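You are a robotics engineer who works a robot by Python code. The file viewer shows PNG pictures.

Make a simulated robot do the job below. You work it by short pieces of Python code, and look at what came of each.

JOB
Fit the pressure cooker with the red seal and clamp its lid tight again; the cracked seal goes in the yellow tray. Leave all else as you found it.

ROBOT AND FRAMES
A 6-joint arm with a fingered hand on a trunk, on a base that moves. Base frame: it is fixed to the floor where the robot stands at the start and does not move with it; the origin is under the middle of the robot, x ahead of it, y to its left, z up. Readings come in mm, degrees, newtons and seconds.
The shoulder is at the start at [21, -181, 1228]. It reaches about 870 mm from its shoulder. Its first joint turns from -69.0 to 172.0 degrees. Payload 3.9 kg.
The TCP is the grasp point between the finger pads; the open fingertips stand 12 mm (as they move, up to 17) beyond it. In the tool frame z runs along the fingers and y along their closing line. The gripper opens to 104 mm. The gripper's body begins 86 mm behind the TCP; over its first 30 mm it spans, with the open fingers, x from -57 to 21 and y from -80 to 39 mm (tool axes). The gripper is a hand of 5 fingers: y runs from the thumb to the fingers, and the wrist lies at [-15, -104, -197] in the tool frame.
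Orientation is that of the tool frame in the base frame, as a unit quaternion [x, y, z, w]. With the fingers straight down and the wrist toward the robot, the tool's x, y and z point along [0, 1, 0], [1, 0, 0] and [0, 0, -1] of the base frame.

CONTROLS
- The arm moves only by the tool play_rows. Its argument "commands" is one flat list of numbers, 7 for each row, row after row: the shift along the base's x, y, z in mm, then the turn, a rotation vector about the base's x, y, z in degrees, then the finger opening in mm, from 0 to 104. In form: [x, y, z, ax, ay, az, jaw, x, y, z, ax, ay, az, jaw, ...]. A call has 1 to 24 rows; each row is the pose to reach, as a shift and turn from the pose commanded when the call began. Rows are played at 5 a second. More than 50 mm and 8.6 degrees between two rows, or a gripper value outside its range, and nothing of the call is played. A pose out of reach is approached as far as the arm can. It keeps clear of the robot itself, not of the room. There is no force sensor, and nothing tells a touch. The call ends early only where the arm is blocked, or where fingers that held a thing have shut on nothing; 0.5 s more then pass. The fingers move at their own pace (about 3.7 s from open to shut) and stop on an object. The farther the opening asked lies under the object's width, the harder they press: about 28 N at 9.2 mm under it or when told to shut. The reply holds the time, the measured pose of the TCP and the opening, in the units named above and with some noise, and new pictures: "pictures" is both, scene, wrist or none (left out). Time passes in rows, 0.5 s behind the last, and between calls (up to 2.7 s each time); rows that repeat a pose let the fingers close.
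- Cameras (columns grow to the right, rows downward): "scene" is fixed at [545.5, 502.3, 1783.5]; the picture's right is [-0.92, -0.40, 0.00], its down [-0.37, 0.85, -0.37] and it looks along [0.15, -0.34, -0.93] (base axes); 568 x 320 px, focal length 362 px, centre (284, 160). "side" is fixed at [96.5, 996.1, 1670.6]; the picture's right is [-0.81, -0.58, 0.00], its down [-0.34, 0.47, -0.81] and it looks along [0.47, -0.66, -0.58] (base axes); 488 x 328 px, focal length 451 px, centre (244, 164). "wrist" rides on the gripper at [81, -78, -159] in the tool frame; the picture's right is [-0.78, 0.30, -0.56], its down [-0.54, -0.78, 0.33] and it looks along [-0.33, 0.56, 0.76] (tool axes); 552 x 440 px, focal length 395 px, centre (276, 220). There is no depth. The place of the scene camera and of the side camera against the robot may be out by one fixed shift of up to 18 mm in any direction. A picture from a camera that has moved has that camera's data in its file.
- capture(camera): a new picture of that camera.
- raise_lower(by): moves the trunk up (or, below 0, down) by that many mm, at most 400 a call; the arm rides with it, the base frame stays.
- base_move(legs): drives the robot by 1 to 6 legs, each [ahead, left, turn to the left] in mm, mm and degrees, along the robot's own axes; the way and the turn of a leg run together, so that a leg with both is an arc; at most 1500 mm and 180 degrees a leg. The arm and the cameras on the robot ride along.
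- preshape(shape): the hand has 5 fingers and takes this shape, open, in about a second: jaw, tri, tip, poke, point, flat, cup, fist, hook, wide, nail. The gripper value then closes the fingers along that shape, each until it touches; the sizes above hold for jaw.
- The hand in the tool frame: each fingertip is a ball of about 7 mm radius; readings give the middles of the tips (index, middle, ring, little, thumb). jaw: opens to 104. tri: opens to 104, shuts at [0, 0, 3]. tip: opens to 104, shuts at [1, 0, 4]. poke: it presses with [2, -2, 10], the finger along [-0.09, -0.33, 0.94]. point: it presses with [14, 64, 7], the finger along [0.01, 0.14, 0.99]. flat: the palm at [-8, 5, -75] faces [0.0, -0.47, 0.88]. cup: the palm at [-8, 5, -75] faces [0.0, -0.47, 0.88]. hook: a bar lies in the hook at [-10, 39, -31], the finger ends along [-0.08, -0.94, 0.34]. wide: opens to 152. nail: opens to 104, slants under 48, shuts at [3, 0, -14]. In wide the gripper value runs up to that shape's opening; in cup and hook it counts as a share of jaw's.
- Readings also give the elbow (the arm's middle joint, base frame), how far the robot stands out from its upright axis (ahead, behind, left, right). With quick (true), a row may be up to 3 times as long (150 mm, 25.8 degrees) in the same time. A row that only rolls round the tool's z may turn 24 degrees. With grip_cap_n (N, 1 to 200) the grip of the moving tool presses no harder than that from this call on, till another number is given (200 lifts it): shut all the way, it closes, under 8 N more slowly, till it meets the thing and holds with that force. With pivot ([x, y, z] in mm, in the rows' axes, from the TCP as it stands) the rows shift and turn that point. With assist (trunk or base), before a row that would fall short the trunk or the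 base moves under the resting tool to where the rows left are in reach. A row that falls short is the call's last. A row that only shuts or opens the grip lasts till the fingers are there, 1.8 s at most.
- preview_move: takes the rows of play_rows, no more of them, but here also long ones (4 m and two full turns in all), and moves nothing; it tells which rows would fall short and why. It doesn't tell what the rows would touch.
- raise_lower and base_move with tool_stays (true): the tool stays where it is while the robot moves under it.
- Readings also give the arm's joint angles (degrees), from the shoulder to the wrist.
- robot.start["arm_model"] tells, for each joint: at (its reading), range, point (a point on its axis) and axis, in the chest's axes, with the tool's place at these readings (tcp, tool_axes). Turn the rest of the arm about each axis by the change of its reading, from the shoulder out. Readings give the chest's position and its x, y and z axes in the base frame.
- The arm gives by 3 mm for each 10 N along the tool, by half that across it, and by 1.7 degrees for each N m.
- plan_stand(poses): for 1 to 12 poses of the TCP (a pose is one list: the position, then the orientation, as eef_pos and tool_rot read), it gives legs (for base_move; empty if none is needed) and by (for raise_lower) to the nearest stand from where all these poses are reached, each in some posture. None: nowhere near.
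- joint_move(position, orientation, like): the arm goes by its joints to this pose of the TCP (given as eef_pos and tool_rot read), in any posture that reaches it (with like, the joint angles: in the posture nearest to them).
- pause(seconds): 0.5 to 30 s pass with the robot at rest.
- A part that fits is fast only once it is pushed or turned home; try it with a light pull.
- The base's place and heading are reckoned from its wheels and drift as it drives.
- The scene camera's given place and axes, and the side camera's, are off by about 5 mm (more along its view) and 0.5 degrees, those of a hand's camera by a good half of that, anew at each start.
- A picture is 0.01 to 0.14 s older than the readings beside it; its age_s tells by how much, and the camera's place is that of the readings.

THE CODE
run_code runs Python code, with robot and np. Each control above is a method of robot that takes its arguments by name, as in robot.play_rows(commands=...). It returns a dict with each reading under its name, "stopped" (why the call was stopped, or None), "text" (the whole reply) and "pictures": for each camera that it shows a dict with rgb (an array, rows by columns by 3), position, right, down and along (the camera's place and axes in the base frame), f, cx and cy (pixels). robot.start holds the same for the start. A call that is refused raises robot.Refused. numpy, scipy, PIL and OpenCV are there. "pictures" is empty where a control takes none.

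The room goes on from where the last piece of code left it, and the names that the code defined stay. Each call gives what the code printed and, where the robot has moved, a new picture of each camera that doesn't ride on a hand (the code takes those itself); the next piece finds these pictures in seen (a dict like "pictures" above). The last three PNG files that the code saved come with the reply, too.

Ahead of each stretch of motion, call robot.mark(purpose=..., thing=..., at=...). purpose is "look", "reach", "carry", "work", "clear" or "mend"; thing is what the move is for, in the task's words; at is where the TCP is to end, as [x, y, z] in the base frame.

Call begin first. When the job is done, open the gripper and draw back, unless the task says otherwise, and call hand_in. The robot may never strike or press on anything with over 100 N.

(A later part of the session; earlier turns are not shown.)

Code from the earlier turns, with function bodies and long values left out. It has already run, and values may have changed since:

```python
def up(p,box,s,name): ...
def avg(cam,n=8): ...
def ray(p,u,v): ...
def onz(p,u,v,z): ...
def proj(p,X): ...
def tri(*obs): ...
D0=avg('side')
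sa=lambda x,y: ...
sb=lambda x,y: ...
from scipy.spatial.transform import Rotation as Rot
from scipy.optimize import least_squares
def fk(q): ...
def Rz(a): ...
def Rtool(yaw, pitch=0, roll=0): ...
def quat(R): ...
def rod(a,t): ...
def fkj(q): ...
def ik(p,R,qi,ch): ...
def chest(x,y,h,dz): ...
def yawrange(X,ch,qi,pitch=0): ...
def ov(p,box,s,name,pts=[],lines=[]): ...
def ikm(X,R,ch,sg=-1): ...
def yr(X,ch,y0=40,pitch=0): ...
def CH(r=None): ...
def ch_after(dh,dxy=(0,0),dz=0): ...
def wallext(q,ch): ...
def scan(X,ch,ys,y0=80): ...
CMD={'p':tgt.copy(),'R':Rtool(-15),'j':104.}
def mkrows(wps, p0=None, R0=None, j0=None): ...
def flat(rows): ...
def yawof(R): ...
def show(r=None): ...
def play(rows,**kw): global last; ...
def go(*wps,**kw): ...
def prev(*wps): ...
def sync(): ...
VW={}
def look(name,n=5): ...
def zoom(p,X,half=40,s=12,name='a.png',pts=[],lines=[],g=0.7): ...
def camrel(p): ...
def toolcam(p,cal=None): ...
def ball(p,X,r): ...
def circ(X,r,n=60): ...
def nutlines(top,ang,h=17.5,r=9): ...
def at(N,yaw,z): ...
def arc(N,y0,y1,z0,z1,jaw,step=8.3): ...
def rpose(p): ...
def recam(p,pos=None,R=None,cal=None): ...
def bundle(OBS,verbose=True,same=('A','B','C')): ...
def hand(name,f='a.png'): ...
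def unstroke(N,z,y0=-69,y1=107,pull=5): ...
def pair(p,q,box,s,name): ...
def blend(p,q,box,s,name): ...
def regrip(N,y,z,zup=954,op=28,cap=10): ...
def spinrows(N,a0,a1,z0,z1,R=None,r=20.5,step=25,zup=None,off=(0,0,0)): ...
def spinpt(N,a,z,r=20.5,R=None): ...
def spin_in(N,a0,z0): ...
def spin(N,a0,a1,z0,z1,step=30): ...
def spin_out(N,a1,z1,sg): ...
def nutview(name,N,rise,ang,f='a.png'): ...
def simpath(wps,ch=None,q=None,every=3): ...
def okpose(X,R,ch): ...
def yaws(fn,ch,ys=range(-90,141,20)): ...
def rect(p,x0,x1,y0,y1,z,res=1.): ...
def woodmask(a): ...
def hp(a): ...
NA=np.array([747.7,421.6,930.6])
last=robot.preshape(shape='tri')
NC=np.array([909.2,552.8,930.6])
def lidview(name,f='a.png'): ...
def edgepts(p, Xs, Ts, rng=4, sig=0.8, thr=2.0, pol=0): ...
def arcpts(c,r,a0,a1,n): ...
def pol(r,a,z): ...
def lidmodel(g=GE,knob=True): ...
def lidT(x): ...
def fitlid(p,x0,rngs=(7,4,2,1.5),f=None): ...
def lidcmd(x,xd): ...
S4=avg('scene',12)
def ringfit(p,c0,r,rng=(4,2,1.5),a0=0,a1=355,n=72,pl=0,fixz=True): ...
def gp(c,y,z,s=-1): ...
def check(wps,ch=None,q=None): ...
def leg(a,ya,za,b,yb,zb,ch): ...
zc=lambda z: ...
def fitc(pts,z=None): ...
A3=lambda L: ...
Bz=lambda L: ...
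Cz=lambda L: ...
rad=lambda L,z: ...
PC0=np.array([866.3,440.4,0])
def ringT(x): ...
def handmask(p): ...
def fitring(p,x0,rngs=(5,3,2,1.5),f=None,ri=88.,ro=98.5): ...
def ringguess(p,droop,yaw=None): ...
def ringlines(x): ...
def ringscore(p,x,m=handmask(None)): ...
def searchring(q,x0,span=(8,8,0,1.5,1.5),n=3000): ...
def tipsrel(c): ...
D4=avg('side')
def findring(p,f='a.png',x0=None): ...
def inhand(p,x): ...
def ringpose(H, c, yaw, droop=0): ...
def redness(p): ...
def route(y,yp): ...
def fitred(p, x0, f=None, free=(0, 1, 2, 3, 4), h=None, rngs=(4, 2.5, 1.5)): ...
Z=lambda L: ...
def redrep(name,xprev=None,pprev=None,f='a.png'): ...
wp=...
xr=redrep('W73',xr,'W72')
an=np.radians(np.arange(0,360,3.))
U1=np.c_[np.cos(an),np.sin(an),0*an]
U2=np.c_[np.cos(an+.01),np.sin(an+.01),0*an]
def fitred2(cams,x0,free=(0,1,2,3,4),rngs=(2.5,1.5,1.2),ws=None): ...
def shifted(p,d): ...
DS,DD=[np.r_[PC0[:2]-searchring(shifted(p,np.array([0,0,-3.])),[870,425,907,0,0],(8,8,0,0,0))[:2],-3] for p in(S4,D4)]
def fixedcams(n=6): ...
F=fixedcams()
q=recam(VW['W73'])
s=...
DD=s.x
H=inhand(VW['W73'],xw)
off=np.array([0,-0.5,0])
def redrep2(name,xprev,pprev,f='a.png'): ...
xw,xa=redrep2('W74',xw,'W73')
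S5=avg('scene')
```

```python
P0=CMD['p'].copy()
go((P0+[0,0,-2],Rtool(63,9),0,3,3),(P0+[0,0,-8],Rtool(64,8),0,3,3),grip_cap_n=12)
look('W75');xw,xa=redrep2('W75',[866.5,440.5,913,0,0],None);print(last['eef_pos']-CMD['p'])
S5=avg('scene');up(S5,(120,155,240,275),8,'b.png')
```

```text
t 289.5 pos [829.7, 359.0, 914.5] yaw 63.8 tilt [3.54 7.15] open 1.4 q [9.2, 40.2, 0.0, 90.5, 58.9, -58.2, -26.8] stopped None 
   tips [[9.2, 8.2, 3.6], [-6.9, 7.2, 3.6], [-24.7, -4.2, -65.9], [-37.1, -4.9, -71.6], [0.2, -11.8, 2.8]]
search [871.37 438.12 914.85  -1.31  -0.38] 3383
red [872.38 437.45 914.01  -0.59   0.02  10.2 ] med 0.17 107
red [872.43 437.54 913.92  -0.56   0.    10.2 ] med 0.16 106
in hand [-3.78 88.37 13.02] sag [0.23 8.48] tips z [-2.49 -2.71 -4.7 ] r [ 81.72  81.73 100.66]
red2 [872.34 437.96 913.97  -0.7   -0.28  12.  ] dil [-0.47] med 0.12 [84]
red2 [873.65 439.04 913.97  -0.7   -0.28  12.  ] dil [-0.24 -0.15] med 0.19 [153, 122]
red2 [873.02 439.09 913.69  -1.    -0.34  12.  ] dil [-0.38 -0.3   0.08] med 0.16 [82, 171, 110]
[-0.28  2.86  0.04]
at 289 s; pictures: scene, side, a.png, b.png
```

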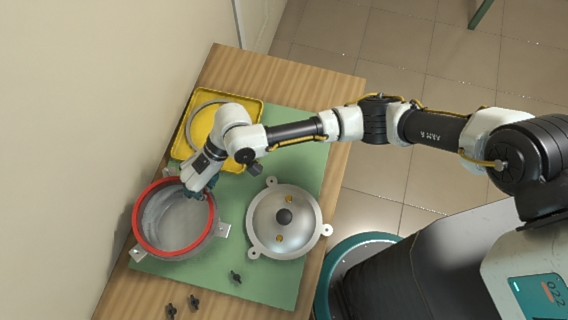

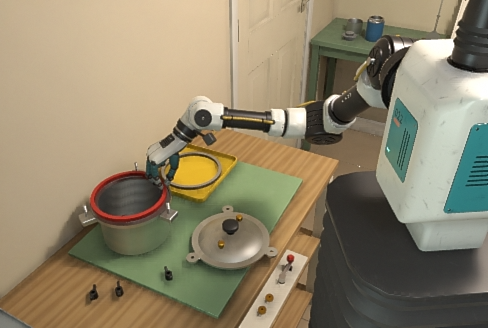

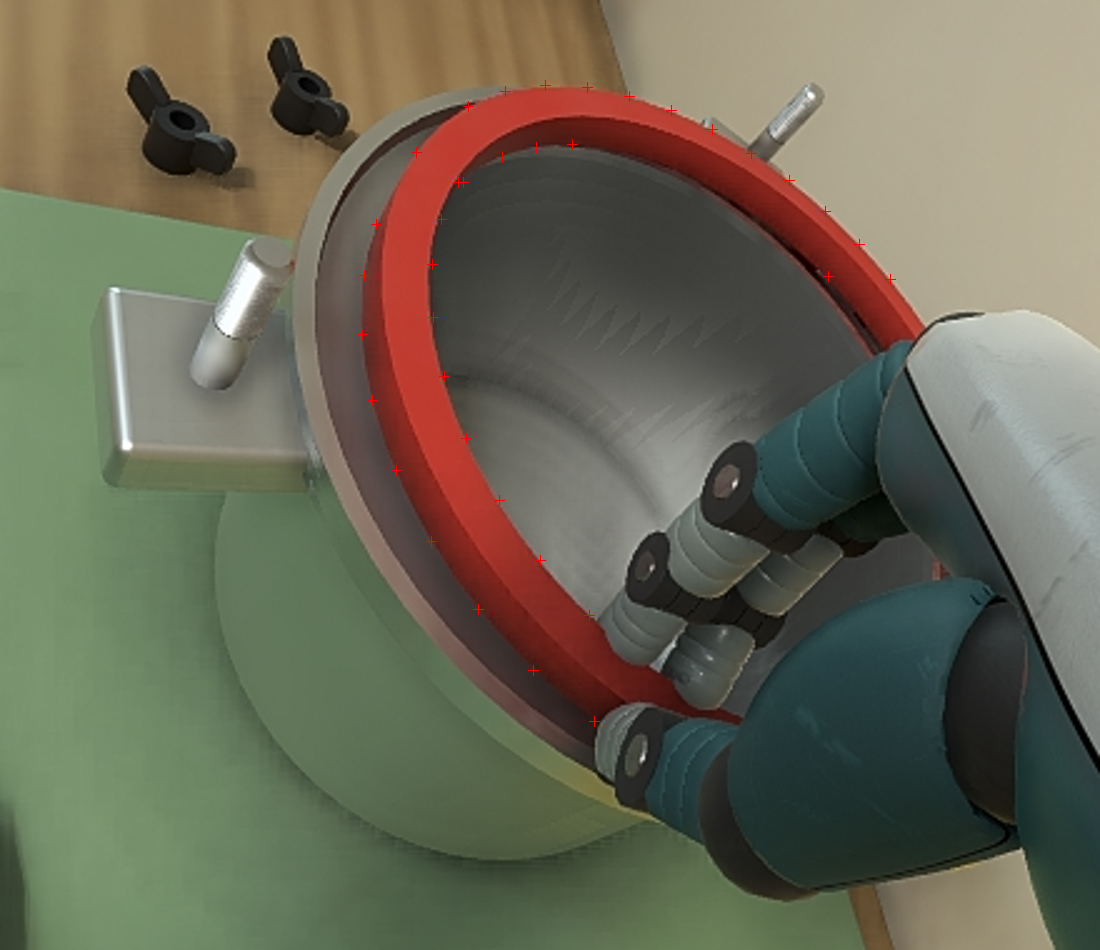

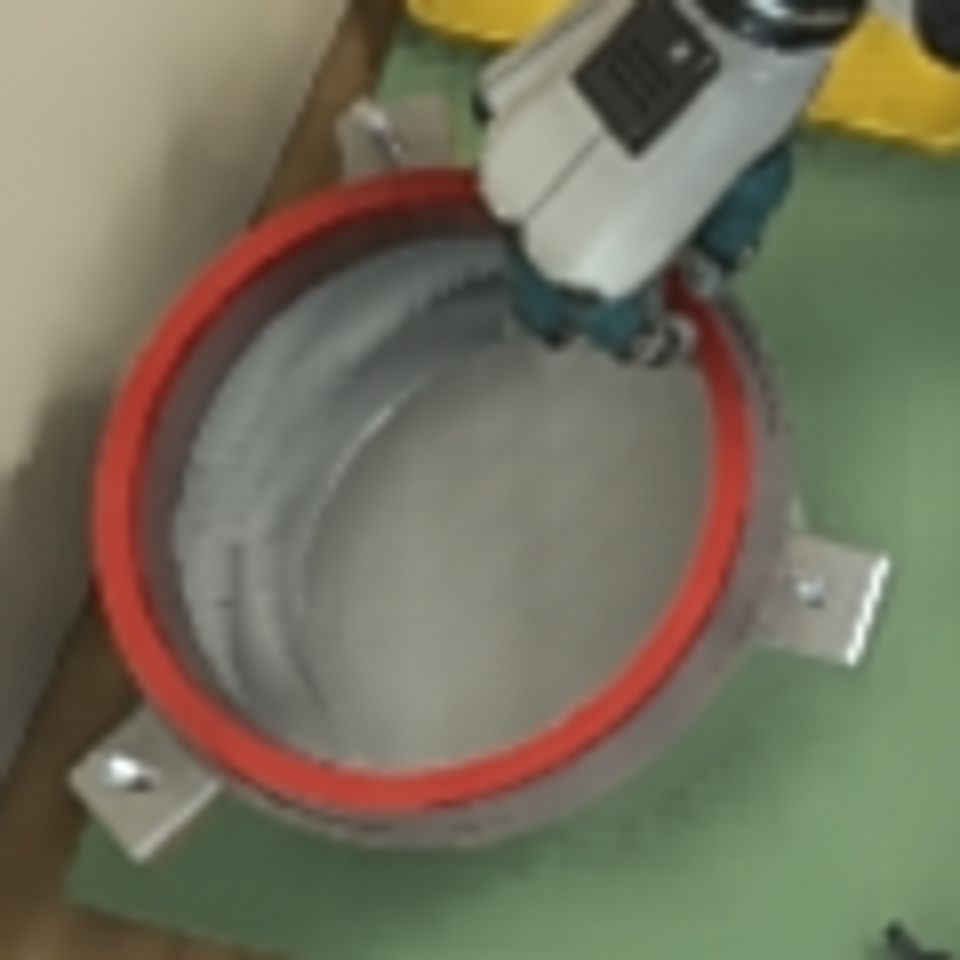

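```python
import inspect
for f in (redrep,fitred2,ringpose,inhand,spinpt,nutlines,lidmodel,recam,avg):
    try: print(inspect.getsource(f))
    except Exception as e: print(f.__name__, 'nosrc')
look('W76');xw,xa=redrep2('W76',xw,None)
up(avg('scene',5),(120,155,240,275),8,'b.png');up(avg('side',5),(70,120,185,260),7,'c.png')
print(xw,xa,PC0);tipsrel(PC0)
```

```text
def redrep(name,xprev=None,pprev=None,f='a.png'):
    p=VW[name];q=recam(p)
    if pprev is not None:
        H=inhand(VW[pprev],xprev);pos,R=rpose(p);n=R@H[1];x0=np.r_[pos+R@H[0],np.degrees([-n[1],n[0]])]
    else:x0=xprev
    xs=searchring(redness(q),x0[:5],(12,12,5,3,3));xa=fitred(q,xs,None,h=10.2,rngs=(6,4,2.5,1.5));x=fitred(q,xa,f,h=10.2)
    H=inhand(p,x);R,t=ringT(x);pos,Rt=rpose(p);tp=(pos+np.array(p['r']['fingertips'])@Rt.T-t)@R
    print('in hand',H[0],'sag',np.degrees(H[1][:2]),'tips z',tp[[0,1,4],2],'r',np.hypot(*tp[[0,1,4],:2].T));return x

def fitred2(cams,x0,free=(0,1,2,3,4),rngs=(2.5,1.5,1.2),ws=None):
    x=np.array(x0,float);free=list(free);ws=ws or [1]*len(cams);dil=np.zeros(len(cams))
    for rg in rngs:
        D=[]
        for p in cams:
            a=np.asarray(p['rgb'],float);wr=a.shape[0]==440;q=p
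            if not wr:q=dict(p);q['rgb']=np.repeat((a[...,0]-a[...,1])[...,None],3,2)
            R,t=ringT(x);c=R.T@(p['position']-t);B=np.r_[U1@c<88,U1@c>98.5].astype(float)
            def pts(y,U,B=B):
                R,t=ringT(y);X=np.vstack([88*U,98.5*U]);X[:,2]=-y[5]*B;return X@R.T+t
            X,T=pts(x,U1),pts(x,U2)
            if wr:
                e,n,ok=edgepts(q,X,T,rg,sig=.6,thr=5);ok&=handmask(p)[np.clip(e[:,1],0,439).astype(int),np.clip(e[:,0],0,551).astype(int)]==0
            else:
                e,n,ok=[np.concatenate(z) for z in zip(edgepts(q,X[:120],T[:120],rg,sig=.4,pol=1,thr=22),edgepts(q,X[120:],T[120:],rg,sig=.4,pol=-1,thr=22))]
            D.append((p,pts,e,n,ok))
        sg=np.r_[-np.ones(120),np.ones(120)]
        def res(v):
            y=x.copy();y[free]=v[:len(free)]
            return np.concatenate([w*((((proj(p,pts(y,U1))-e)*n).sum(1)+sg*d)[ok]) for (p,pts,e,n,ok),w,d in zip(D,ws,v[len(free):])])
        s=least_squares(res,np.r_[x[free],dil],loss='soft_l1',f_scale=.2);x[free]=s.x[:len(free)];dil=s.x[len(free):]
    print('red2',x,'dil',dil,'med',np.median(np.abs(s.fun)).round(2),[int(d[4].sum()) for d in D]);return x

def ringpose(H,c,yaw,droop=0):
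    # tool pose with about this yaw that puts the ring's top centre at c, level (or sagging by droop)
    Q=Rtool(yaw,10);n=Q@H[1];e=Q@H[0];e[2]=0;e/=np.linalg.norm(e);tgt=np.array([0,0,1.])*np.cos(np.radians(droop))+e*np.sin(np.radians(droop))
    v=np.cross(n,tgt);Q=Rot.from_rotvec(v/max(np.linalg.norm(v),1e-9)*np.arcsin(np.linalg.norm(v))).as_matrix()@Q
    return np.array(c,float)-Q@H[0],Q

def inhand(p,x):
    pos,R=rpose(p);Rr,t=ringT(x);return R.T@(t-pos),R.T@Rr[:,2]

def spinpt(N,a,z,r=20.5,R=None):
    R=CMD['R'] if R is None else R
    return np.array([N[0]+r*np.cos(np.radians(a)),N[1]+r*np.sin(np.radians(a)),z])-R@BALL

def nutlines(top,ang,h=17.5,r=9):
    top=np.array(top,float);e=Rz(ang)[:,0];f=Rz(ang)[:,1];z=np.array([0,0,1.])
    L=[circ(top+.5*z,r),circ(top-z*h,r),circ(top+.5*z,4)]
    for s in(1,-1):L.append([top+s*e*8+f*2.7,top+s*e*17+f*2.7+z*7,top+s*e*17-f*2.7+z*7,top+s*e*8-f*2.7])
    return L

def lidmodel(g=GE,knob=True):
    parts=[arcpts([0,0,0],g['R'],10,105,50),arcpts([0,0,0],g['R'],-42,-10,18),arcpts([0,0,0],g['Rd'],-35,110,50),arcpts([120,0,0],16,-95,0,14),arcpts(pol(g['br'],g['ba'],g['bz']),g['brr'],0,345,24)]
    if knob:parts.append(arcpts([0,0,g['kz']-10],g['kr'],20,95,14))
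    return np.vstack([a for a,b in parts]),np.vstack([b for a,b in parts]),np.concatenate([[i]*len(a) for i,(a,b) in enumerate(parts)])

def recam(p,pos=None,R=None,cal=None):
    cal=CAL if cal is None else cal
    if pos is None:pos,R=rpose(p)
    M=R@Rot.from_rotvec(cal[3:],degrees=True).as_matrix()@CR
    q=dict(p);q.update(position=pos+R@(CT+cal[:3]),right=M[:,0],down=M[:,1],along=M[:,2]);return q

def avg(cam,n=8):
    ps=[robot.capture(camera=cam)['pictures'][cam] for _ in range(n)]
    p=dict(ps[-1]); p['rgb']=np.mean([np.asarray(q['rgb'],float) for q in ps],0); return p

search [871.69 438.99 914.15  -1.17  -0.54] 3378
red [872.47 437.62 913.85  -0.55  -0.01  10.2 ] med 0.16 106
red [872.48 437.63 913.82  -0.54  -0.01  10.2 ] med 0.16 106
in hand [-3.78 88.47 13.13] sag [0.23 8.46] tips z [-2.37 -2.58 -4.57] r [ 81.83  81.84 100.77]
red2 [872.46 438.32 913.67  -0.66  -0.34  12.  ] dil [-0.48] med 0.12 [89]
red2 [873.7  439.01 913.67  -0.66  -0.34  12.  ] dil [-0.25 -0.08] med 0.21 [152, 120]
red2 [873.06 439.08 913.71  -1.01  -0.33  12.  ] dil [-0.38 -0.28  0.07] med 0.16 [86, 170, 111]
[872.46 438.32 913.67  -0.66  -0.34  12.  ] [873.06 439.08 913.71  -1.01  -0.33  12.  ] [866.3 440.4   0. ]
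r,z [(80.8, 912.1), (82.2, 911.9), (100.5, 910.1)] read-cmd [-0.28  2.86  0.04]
at 289 s; pictures: a.png, b.png, c.png
```

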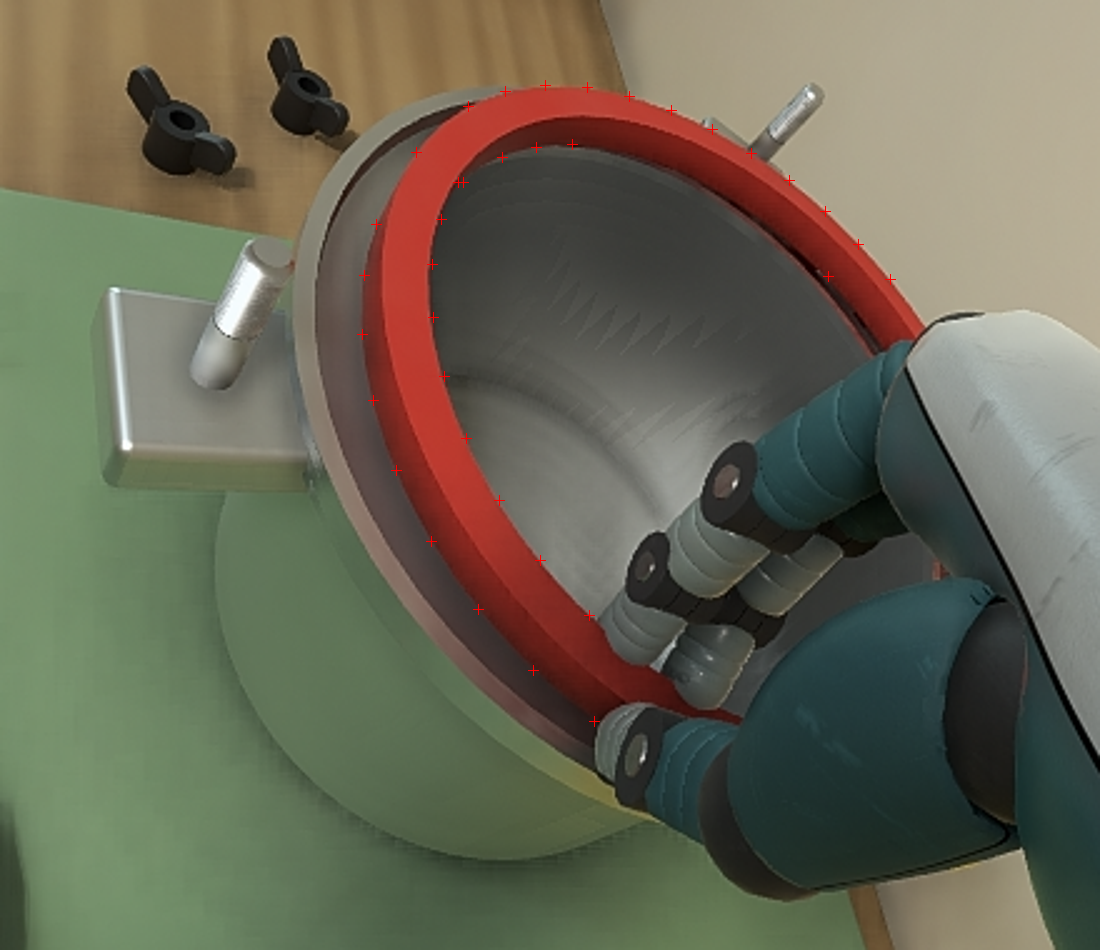

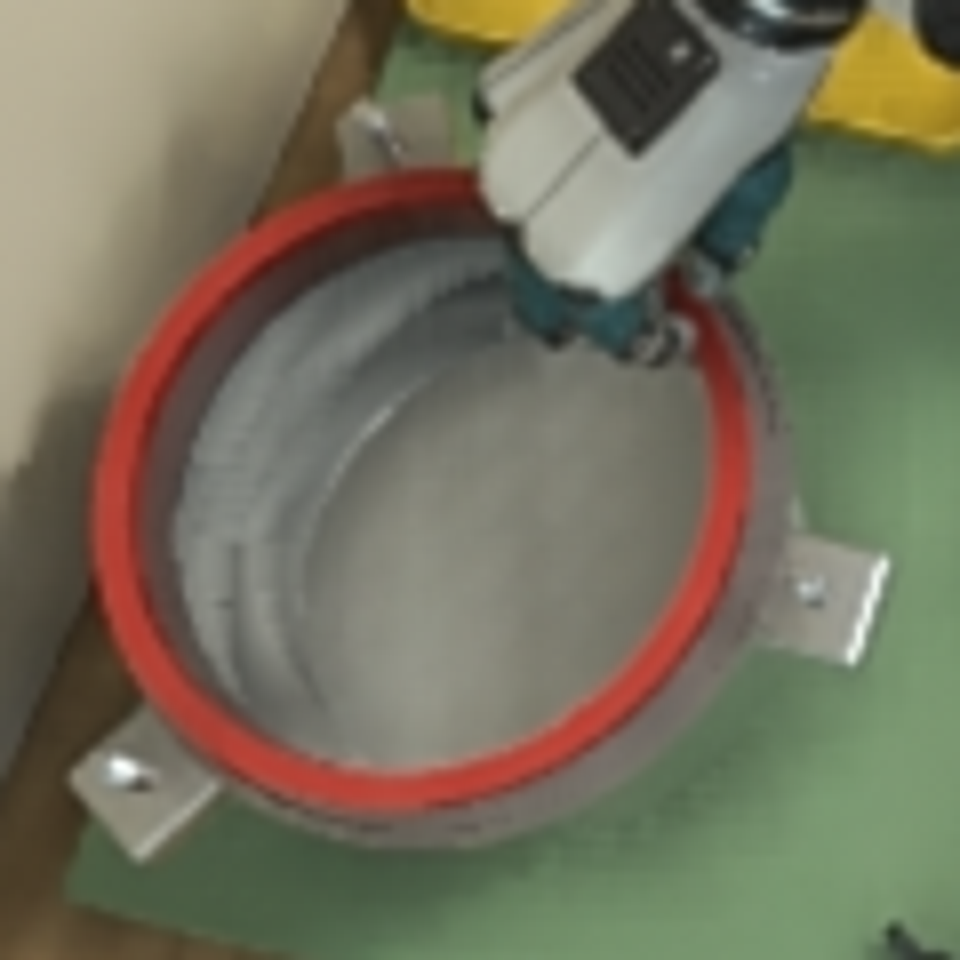

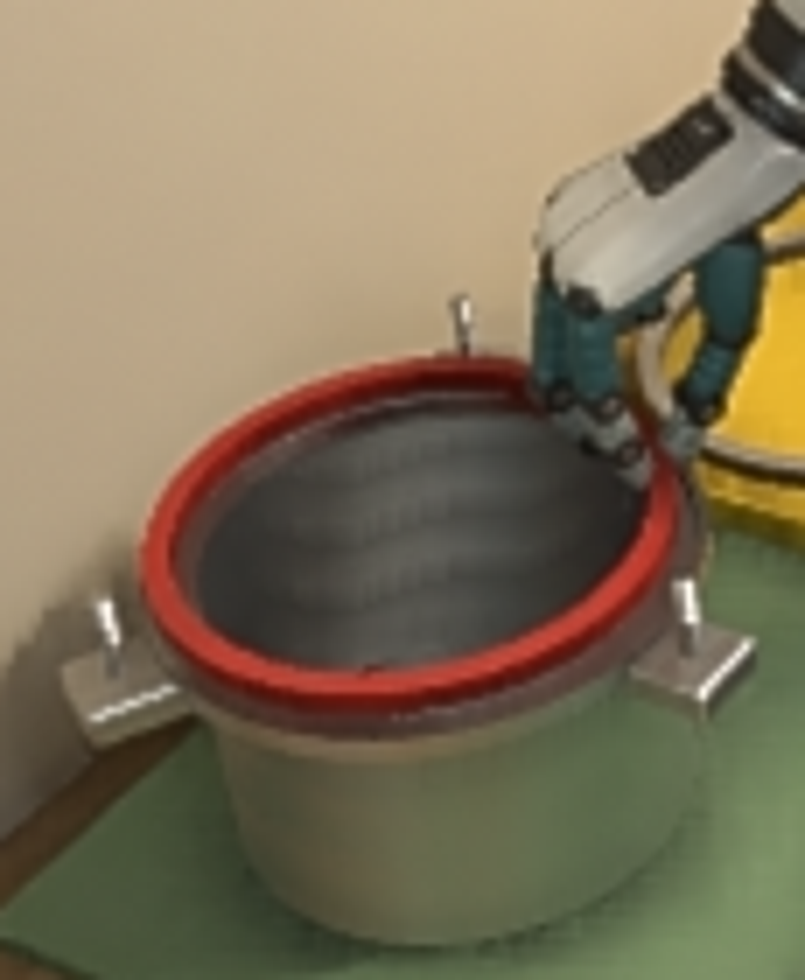

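```python
d=np.array([-6.4,1.7,0]);P=CMD['p']+d
robot.mark(purpose='carry',thing='red seal',at=(P-[0,0,2.5]).tolist())
go((P,None,None,4),(P-[0,0,1.5],None,None,4),grip_cap_n=12)
look('W77');xw,xa=redrep2('W77',xw,'W76')
up(avg('scene',5),(120,155,240,275),8,'b.png');up(avg('side',5),(70,120,185,260),7,'c.png')
tipsrel(PC0)
```

```text
t 290.6 pos [823.0, 358.0, 912.8] yaw 63.8 tilt [3.52 7.04] open 1.7 q [8.0, 40.2, 0.0, 92.0, 58.3, -57.9, -25.7] stopped None 
   tips [[9.2, 8.2, 3.6], [-7.6, 7.2, 3.2], [-24.7, -4.2, -65.9], [-37.1, -4.9, -71.6], [0.2, -11.8, 2.8]]
search [866.9  440.53 907.12  -0.95  -0.13] 3413
red [865.63 437.03 910.27  -1.42   0.38  10.2 ] med 0.25 129
red [865.62 437.02 910.28  -1.42   0.38  10.2 ] med 0.25 129
in hand [-3.47 88.51 14.87] sag [0.25 9.33] tips z [-1.91 -1.75 -4.41] r [ 82.06  82.23 101.  ]
red2 [864.15 433.53 914.99  -2.65   0.34  12.  ] dil [-0.67] med 0.14 [21]
red2 [865.75 440.47 914.99  -2.65   0.34  12.  ] dil [-0.33 -0.41] med 0.17 [186, 126]
red2 [867.13 439.53 910.04  -1.63  -1.1   12.  ] dil [-0.   -0.27  0.07] med 0.17 [63, 181, 123]
r,z [(85.2, 910.4), (85.6, 910.6), (104.4, 908.4)] read-cmd [-0.58  0.16 -0.16]
at 291 s; pictures: scene, side, a.png, b.png, c.png
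```

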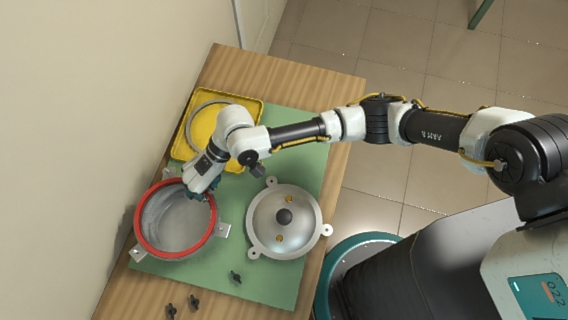

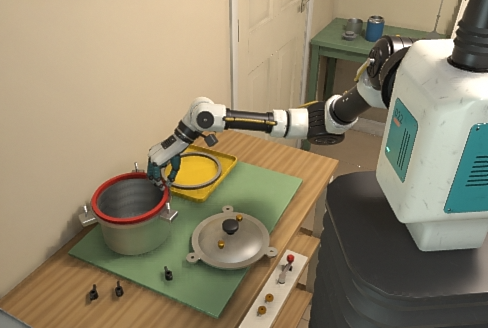

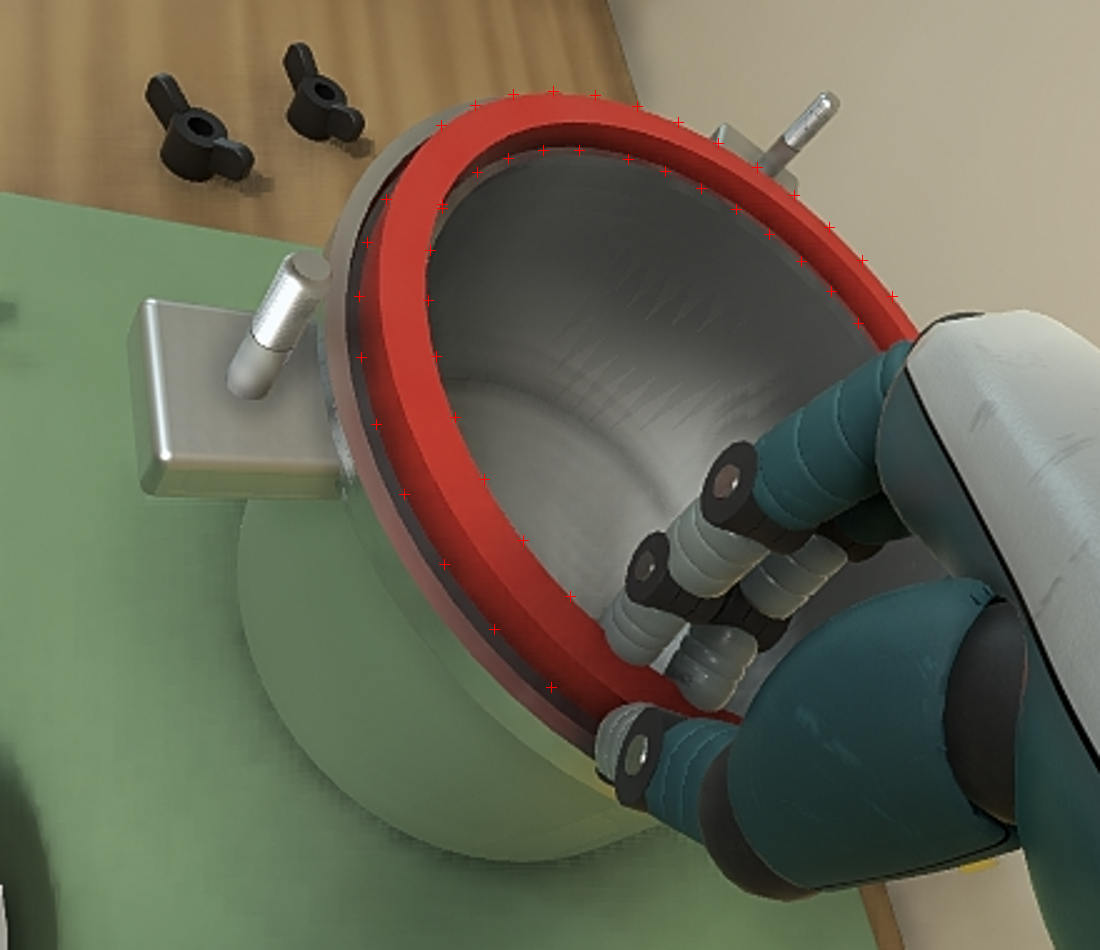

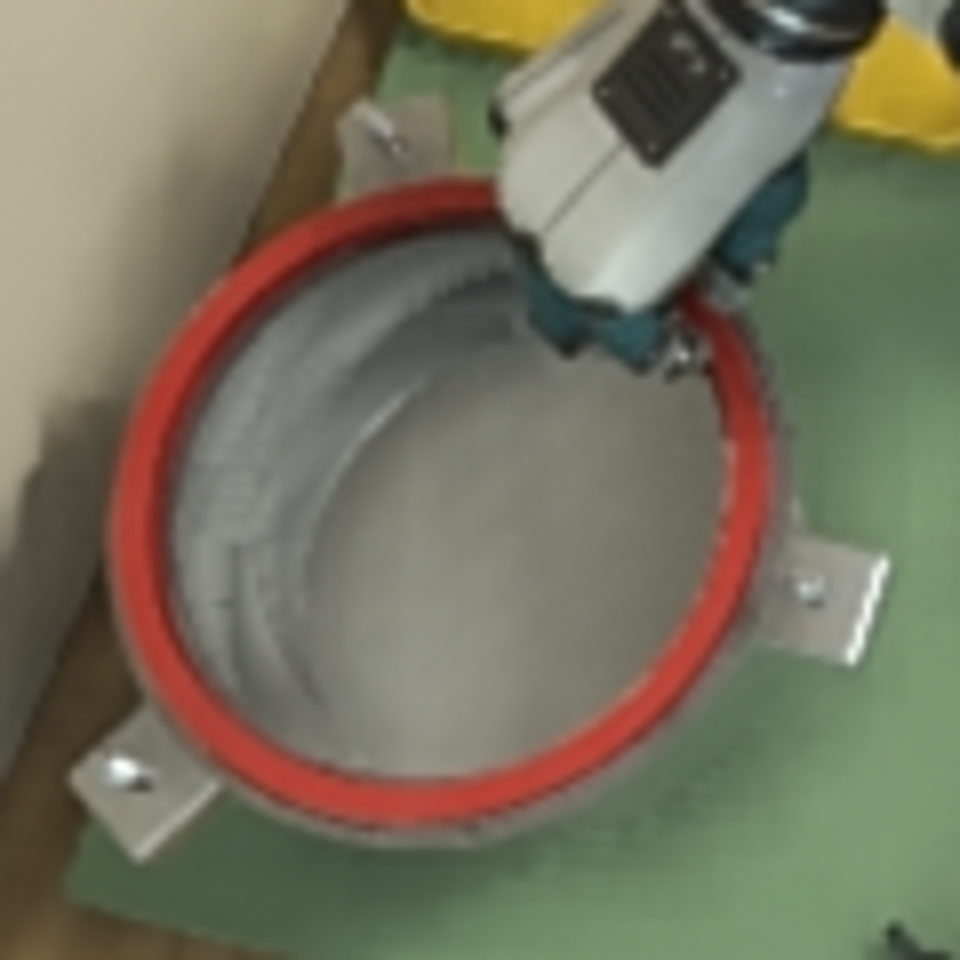

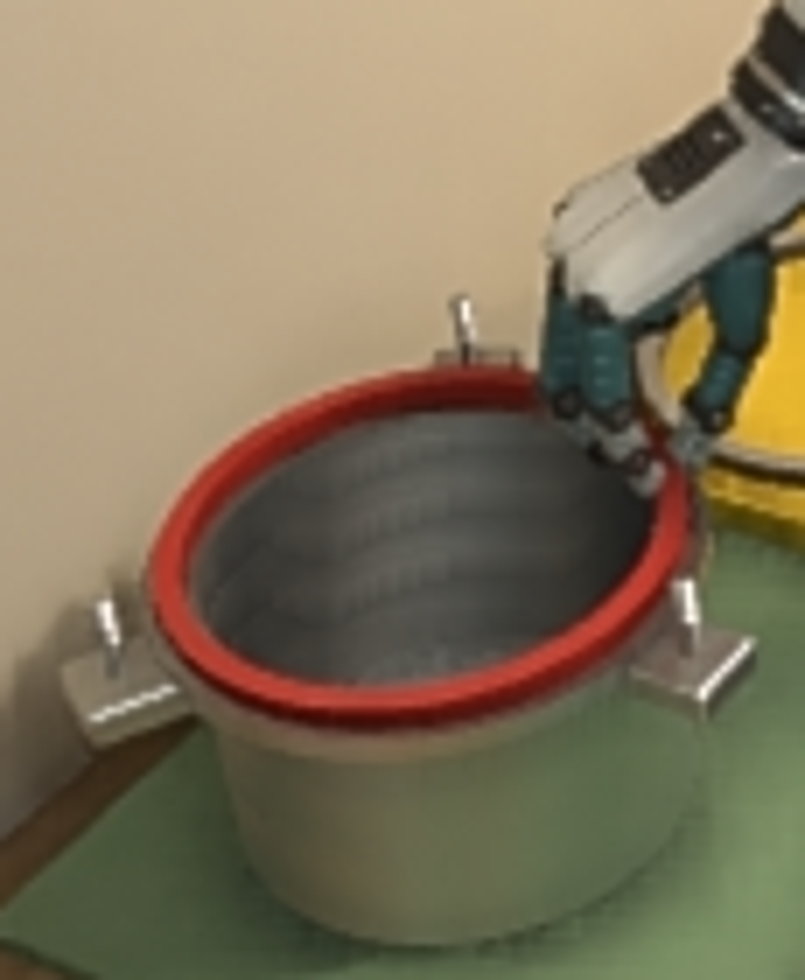

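```python
q=recam(VW['W77']);F=fixedcams()
for x0 in ([866.5,440,910,-1.5,0.3,12],[866.5,440,908,-1,0,12]):
    xw=fitred2([q],x0,rngs=(4,2.5,1.5));xa=fitred2([q]+F,xw)
R,t=ringT(xa)
q2=dict(q);q2['rgb']=255*(q['rgb']/255)**.7
ov(q2,(40,120,380,420),3.5,'a.png',lines=[circ([PC0[0],PC0[1],900],100.3),circ([PC0[0],PC0[1],900],86),circ(NA,3),circ(NC,3)])
```

```text
red2 [865.66 437.88 911.69  -2.12  -0.38  12.  ] dil [-0.63] med 0.25 [37]
red2 [867.1  439.73 909.96  -1.58  -1.2   12.  ] dil [-0.05 -0.26  0.01] med 0.23 [62, 183, 116]
red2 [865.13 436.53 912.93  -2.33  -0.22  12.  ] dil [-0.76] med 0.21 [37]
red2 [867.11 439.72 909.96  -1.56  -1.2   12.  ] dil [-0.03 -0.27  0.  ] med 0.23 [61, 183, 117]
at 291 s; pictures: a.png
```

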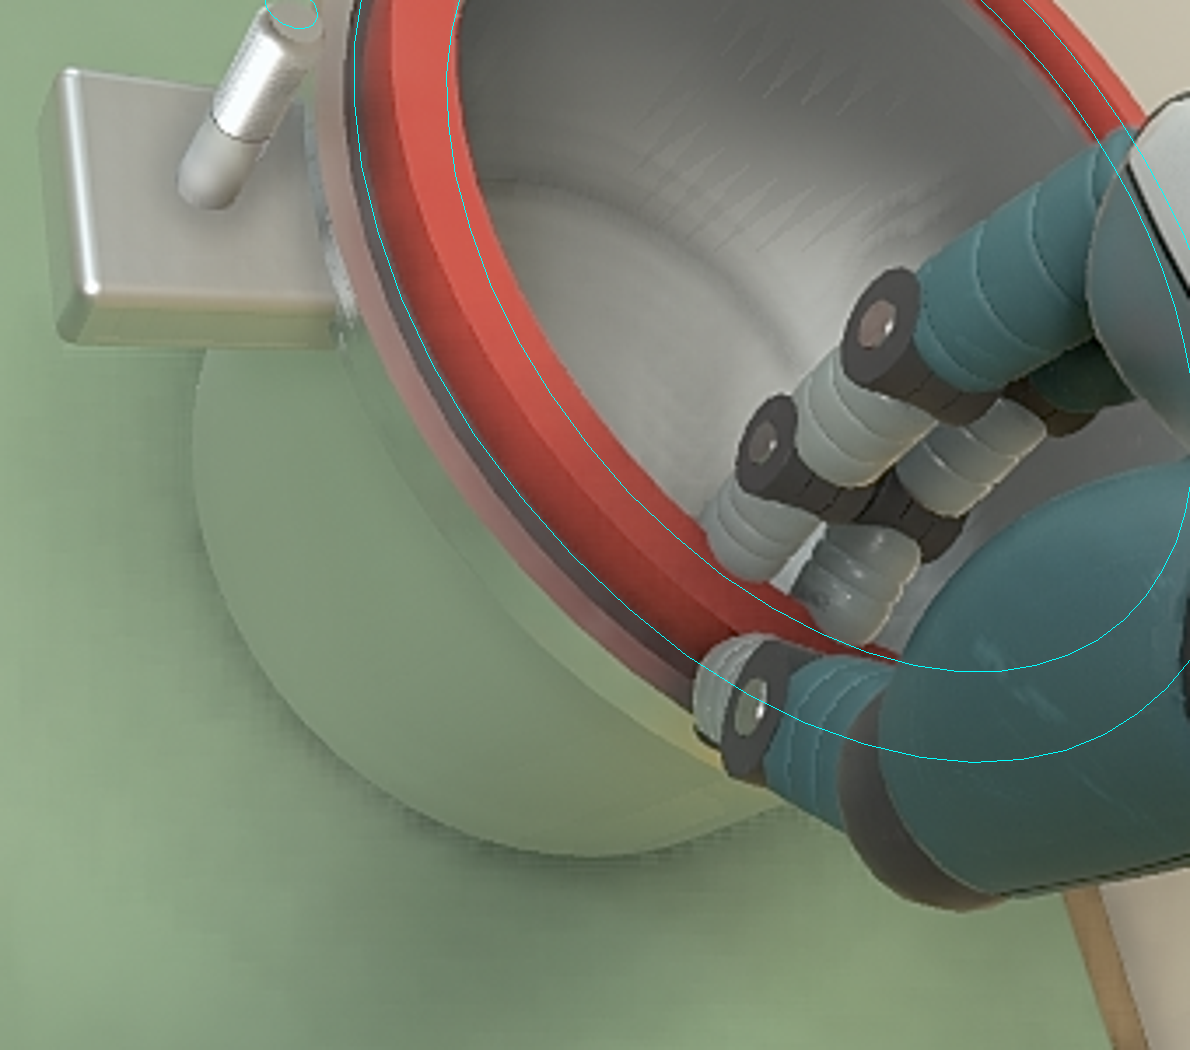

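```python
P=CMD['p']+[0,0.3,-1.2]
robot.mark(purpose='carry',thing='red seal',at=P.tolist())
go((P,None,None,4),(None,None,22),grip_cap_n=12)
look('W78')
q=recam(VW['W78']);F=fixedcams()
xw=fitred2([q],[866.4,440.3,907.3,0,0,12],rngs=(4,2.5,1.5));xa=fitred2([q]+F,xw)
q2=dict(q);q2['rgb']=255*(q['rgb']/255)**.7
ov(q2,(0,40,440,420),2.6,'a.png',lines=[circ([PC0[0],PC0[1],907],98.5),circ([PC0[0],PC0[1],907],88),circ(NA,3),circ(NC,3)])
up(avg('scene',5),(120,155,240,275),8,'b.png');up(avg('side',5),(70,120,185,260),7,'c.png')
tipsrel(PC0)
```

```text
t 292.4 pos [823.4, 358.4, 911.7] yaw 63.8 tilt [3.54 7.15] open 20.3 q [8.0, 40.2, 0.0, 91.9, 58.3, -57.8, -25.8] stopped None 
   tips [[8.9, 18.4, 4.3], [-8.6, 17.6, 3.9], [-25.2, -7.8, -56.9], [-37.1, -8.9, -62.7], [0.0, -19.0, 2.8]]
red2 [866.   439.99 905.91   0.05  -0.32  12.  ] dil [-0.54] med 0.2 [67]
red2 [866.18 439.99 906.92  -0.2   -1.18  12.  ] dil [-0.35 -0.27  0.21] med 0.19 [63, 189, 102]
r,z [(74.5, 910.0), (74.8, 910.3), (111.0, 906.3)] read-cmd [-0.18  0.26 -0.06]
at 292 s; pictures: scene, side, a.png, b.png, c.png
```

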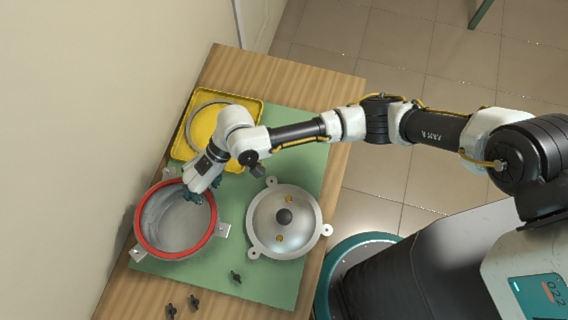

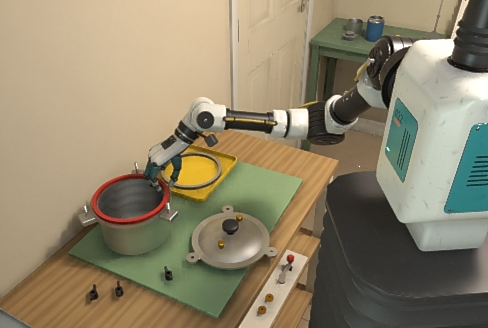

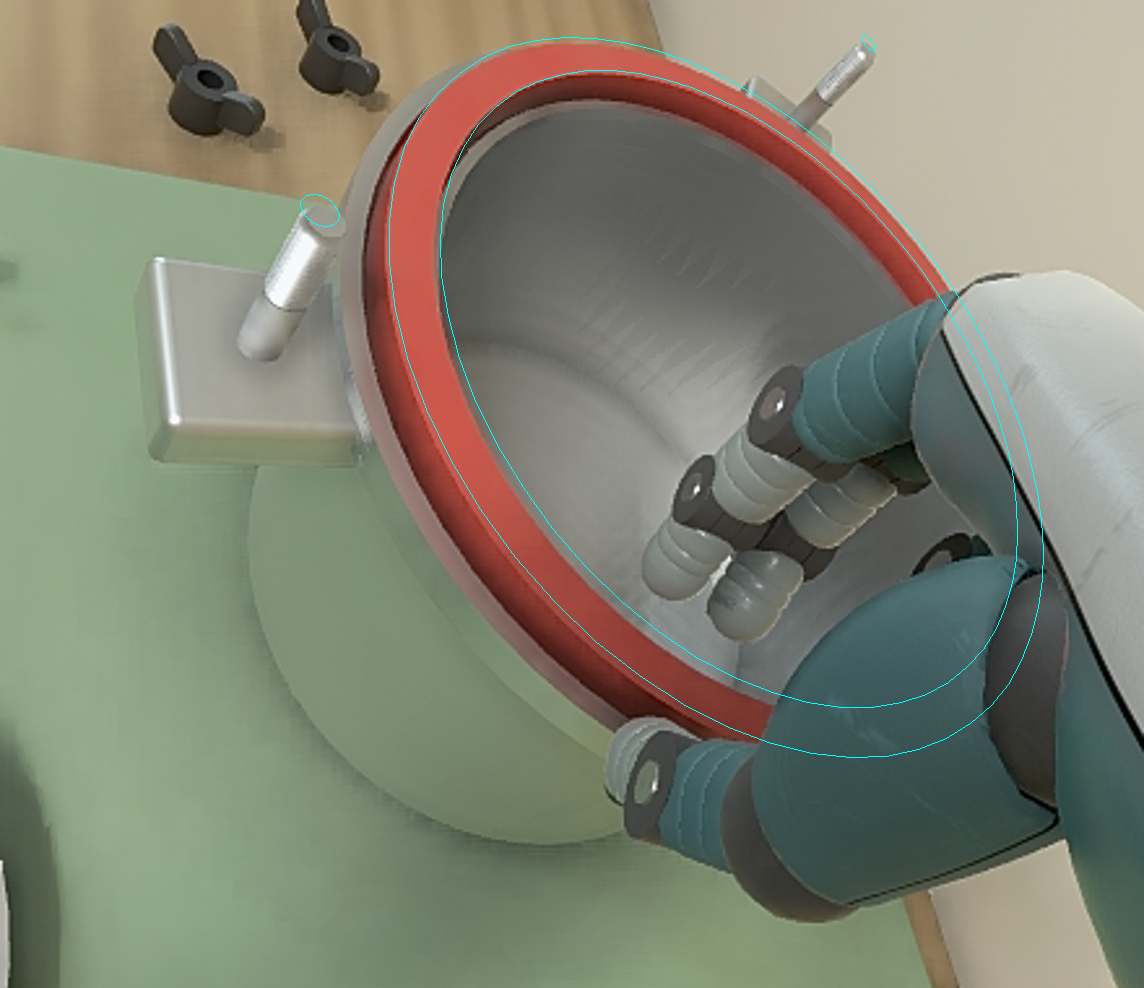

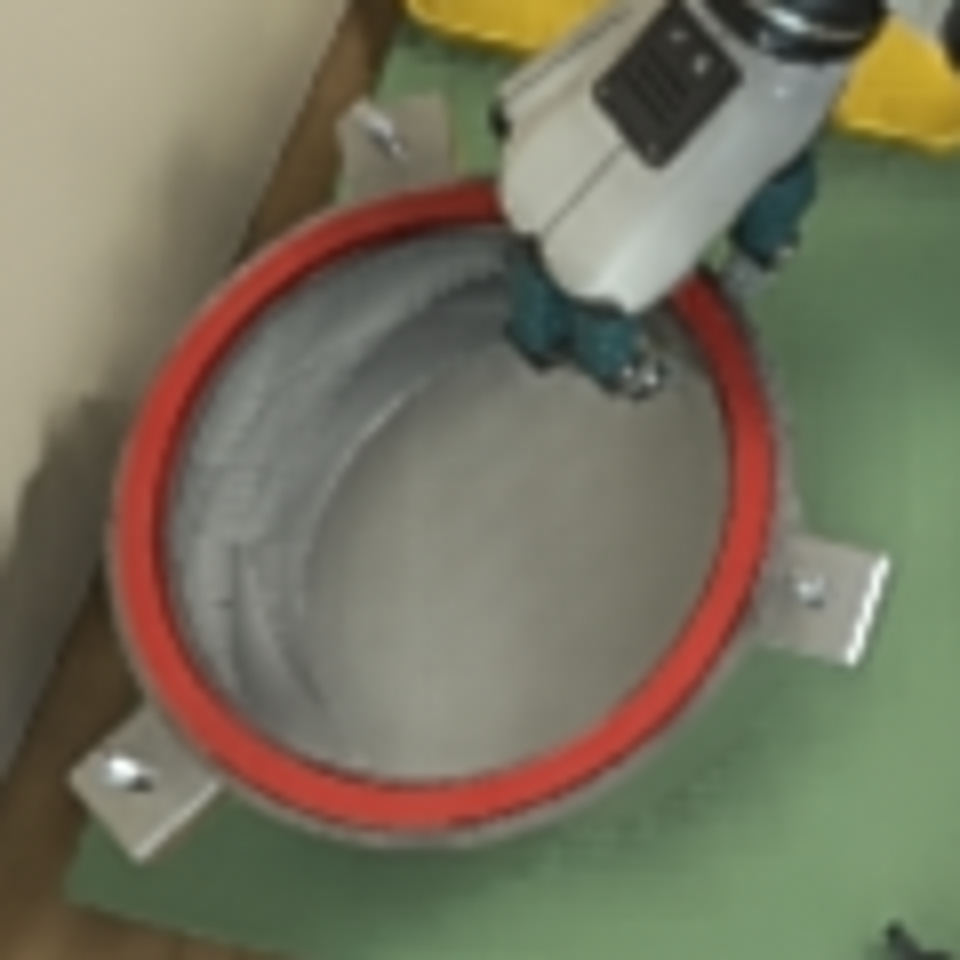

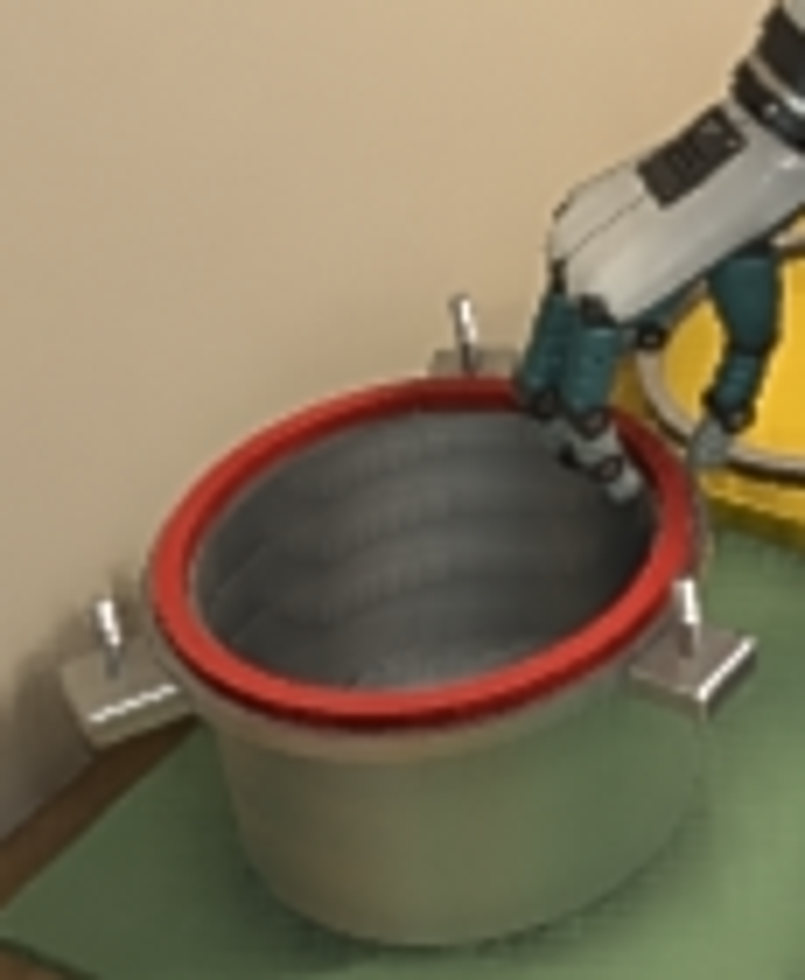

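```python
for k,v in VW.items():
    if 'r' in v: print(k,v['r']['time'],np.round(v['r']['eef_pos']),round(yawof(Rot.from_quat(v['r']['tool_rot']).as_matrix())),v['r']['opening'],v['r']['shape'])
```

```text
W2 15.0 [ 830.  534. 1021.] -15 103.7 jaw
W3 17.3 [909. 548. 984.] -42 43.2 tri
W4 20.5 [910. 546. 983.] -42 45.5 tri
W5 21.9 [912. 547. 951.] -68 36.7 tri
W6 24.9 [912. 546. 927.] -68 6.4 tri
W7 27.7 [915. 545. 929.] 20 4.4 tri
W8 30.4 [914. 550. 928.] 106 5.6 tri
W9 31.0 [914. 550. 929.] 106 5.2 tri
W10 37.1 [910. 546. 929.] -69 5.7 tri
W11 42.0 [913. 551. 930.] 107 3.0 tri
W12 42.6 [913. 550. 930.] 107 2.3 tri
W13 54.0 [915. 551. 932.] 107 3.0 tri
W14 59.9 [910. 546. 932.] -69 11.0 tri
W15 64.8 [907. 551. 932.] 107 9.6 tri
W16 70.7 [910. 547. 930.] -71 10.3 tri
W17 75.5 [909. 550. 931.] 108 8.2 tri
W18 86.7 [910. 548. 933.] 108 9.9 tri
W19 92.1 [907. 547. 971.] 10 0.1 poke
W20 98.7 [910. 544. 978.] 10 0.1 poke
W21 106.0 [906. 522. 939.] 10 0.1 poke
W22 108.2 [908. 546. 974.] 20 95.1 tri
W23 113.1 [910. 548. 933.] 20 10.2 tri
W24 114.0 [912. 548. 939.] 20 9.3 tri
W25 115.2 [913. 550. 972.] 20 9.2 tri
W26 124.2 [802. 650. 807.] 50 9.7 tri
W27 125.5 [801. 652. 774.] 50 10.7 tri
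W28 127.5 [802. 649. 814.] 50 28.6 tri
W29 132.0 [942. 342. 955.] -64 28.6 tri
W30 134.9 [945. 347. 928.] -66 4.4 tri
W31 137.5 [947. 348. 928.] 8 0.0 tri
W32 141.4 [945. 348. 968.] 8 0.0 poke
W33 155.7 [943. 346. 971.] 20 0.0 poke
W34 162.5 [943. 348. 941.] 25 10.1 tri
W35 167.3 [759. 608. 774.] 50 11.6 tri
W36 169.2 [760. 607. 815.] 50 30.4 tri
W37 171.9 [751. 417. 956.] 88 30.4 tri
W38 175.0 [748. 422. 928.] 88 9.9 tri
W39 176.5 [748. 424. 928.] 124 7.4 tri
W40 183.4 [748. 421. 957.] -55 30.3 tri
W41 186.3 [745. 418. 926.] -64 9.6 tri
W42 189.0 [752. 418. 928.] 20 7.5 tri
W43 193.9 [748. 419. 967.] 50 0.0 poke
W44 208.9 [746. 422. 971.] 50 0.0 poke
W45 215.6 [748. 423. 941.] 50 10.0 tri
W46 219.0 [682. 509. 785.] 60 12.5 tri
W47 220.9 [679. 507. 823.] 60 27.3 tri
W48 223.6 [867. 438. 992.] 25 63.8 tri
W49 226.3 [867. 441. 950.] 25 28.1 tri
W50 227.5 [865. 439. 958.] 25 25.8 tri
W51 230.1 [866. 442. 997.] 25 26.2 tri
W52 234.3 [628. 324. 828.] 25 25.5 tri
W53 236.4 [629. 322. 826.] 25 26.3 tri
W54 238.4 [630. 321. 865.] 25 57.0 tri
W55 241.5 [828. 355. 949.] 65 29.0 tri
W56 243.2 [826. 356. 910.] 65 20.2 tri
W57 244.6 [825. 357. 910.] 65 5.6 tri
W58 245.7 [825. 355. 920.] 65 5.3 tri
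W59 247.3 [827. 357. 946.] 65 4.3 tri
W60 249.0 [828. 358. 972.] 65 2.7 tri
W61 252.1 [825. 342. 921.] 67 1.7 tri
W62 254.3 [820. 342. 908.] 66 20.6 tri
W63 255.8 [821. 344. 909.] 66 3.6 tri
W64 258.0 [822. 346. 953.] 66 1.5 tri
W65 264.7 [840. 179. 826.] -40 1.7 tri
W66 266.8 [844. 181. 792.] -25 1.8 tri
W67 268.7 [838. 186. 851.] -32 23.6 tri
W68 271.8 [618. 171. 814.] -42 23.6 tri
W69 273.4 [629. 167. 787.] -42 20.2 tri
W70 275.0 [629. 168. 787.] -42 2.0 tri
W71 276.7 [626. 169. 798.] -42 1.5 tri
W71b 276.7 [626. 169. 798.] -42 1.5 tri
W72 278.6 [629. 164. 832.] -42 1.0 tri
W73 285.8 [820. 360. 958.] 55 0.8 tri
W74 287.7 [830. 358. 923.] 53 2.9 tri
W75 289.5 [830. 359. 914.] 64 1.4 tri
W76 289.5 [830. 359. 914.] 64 1.4 tri
W77 290.6 [823. 358. 913.] 64 1.7 tri
W78 292.4 [823. 358. 912.] 64 20.3 tri
at 292 s; pictures: none, as the robot has not moved
```

```python
for n,f in (('W56','a.png'),('W78','b.png')):
    q2=recam(VW[n]);q2['rgb']=255*(q2['rgb']/255)**.7
    ov(q2,(40,40,400,340),3.3,f,lines=[circ(NA,3),circ(NC,3)],pts=[pol(98.5,a,907)+PC0 for a in range(0,360,15)])
```

```text
at 292 s; pictures: a.png, b.png
```

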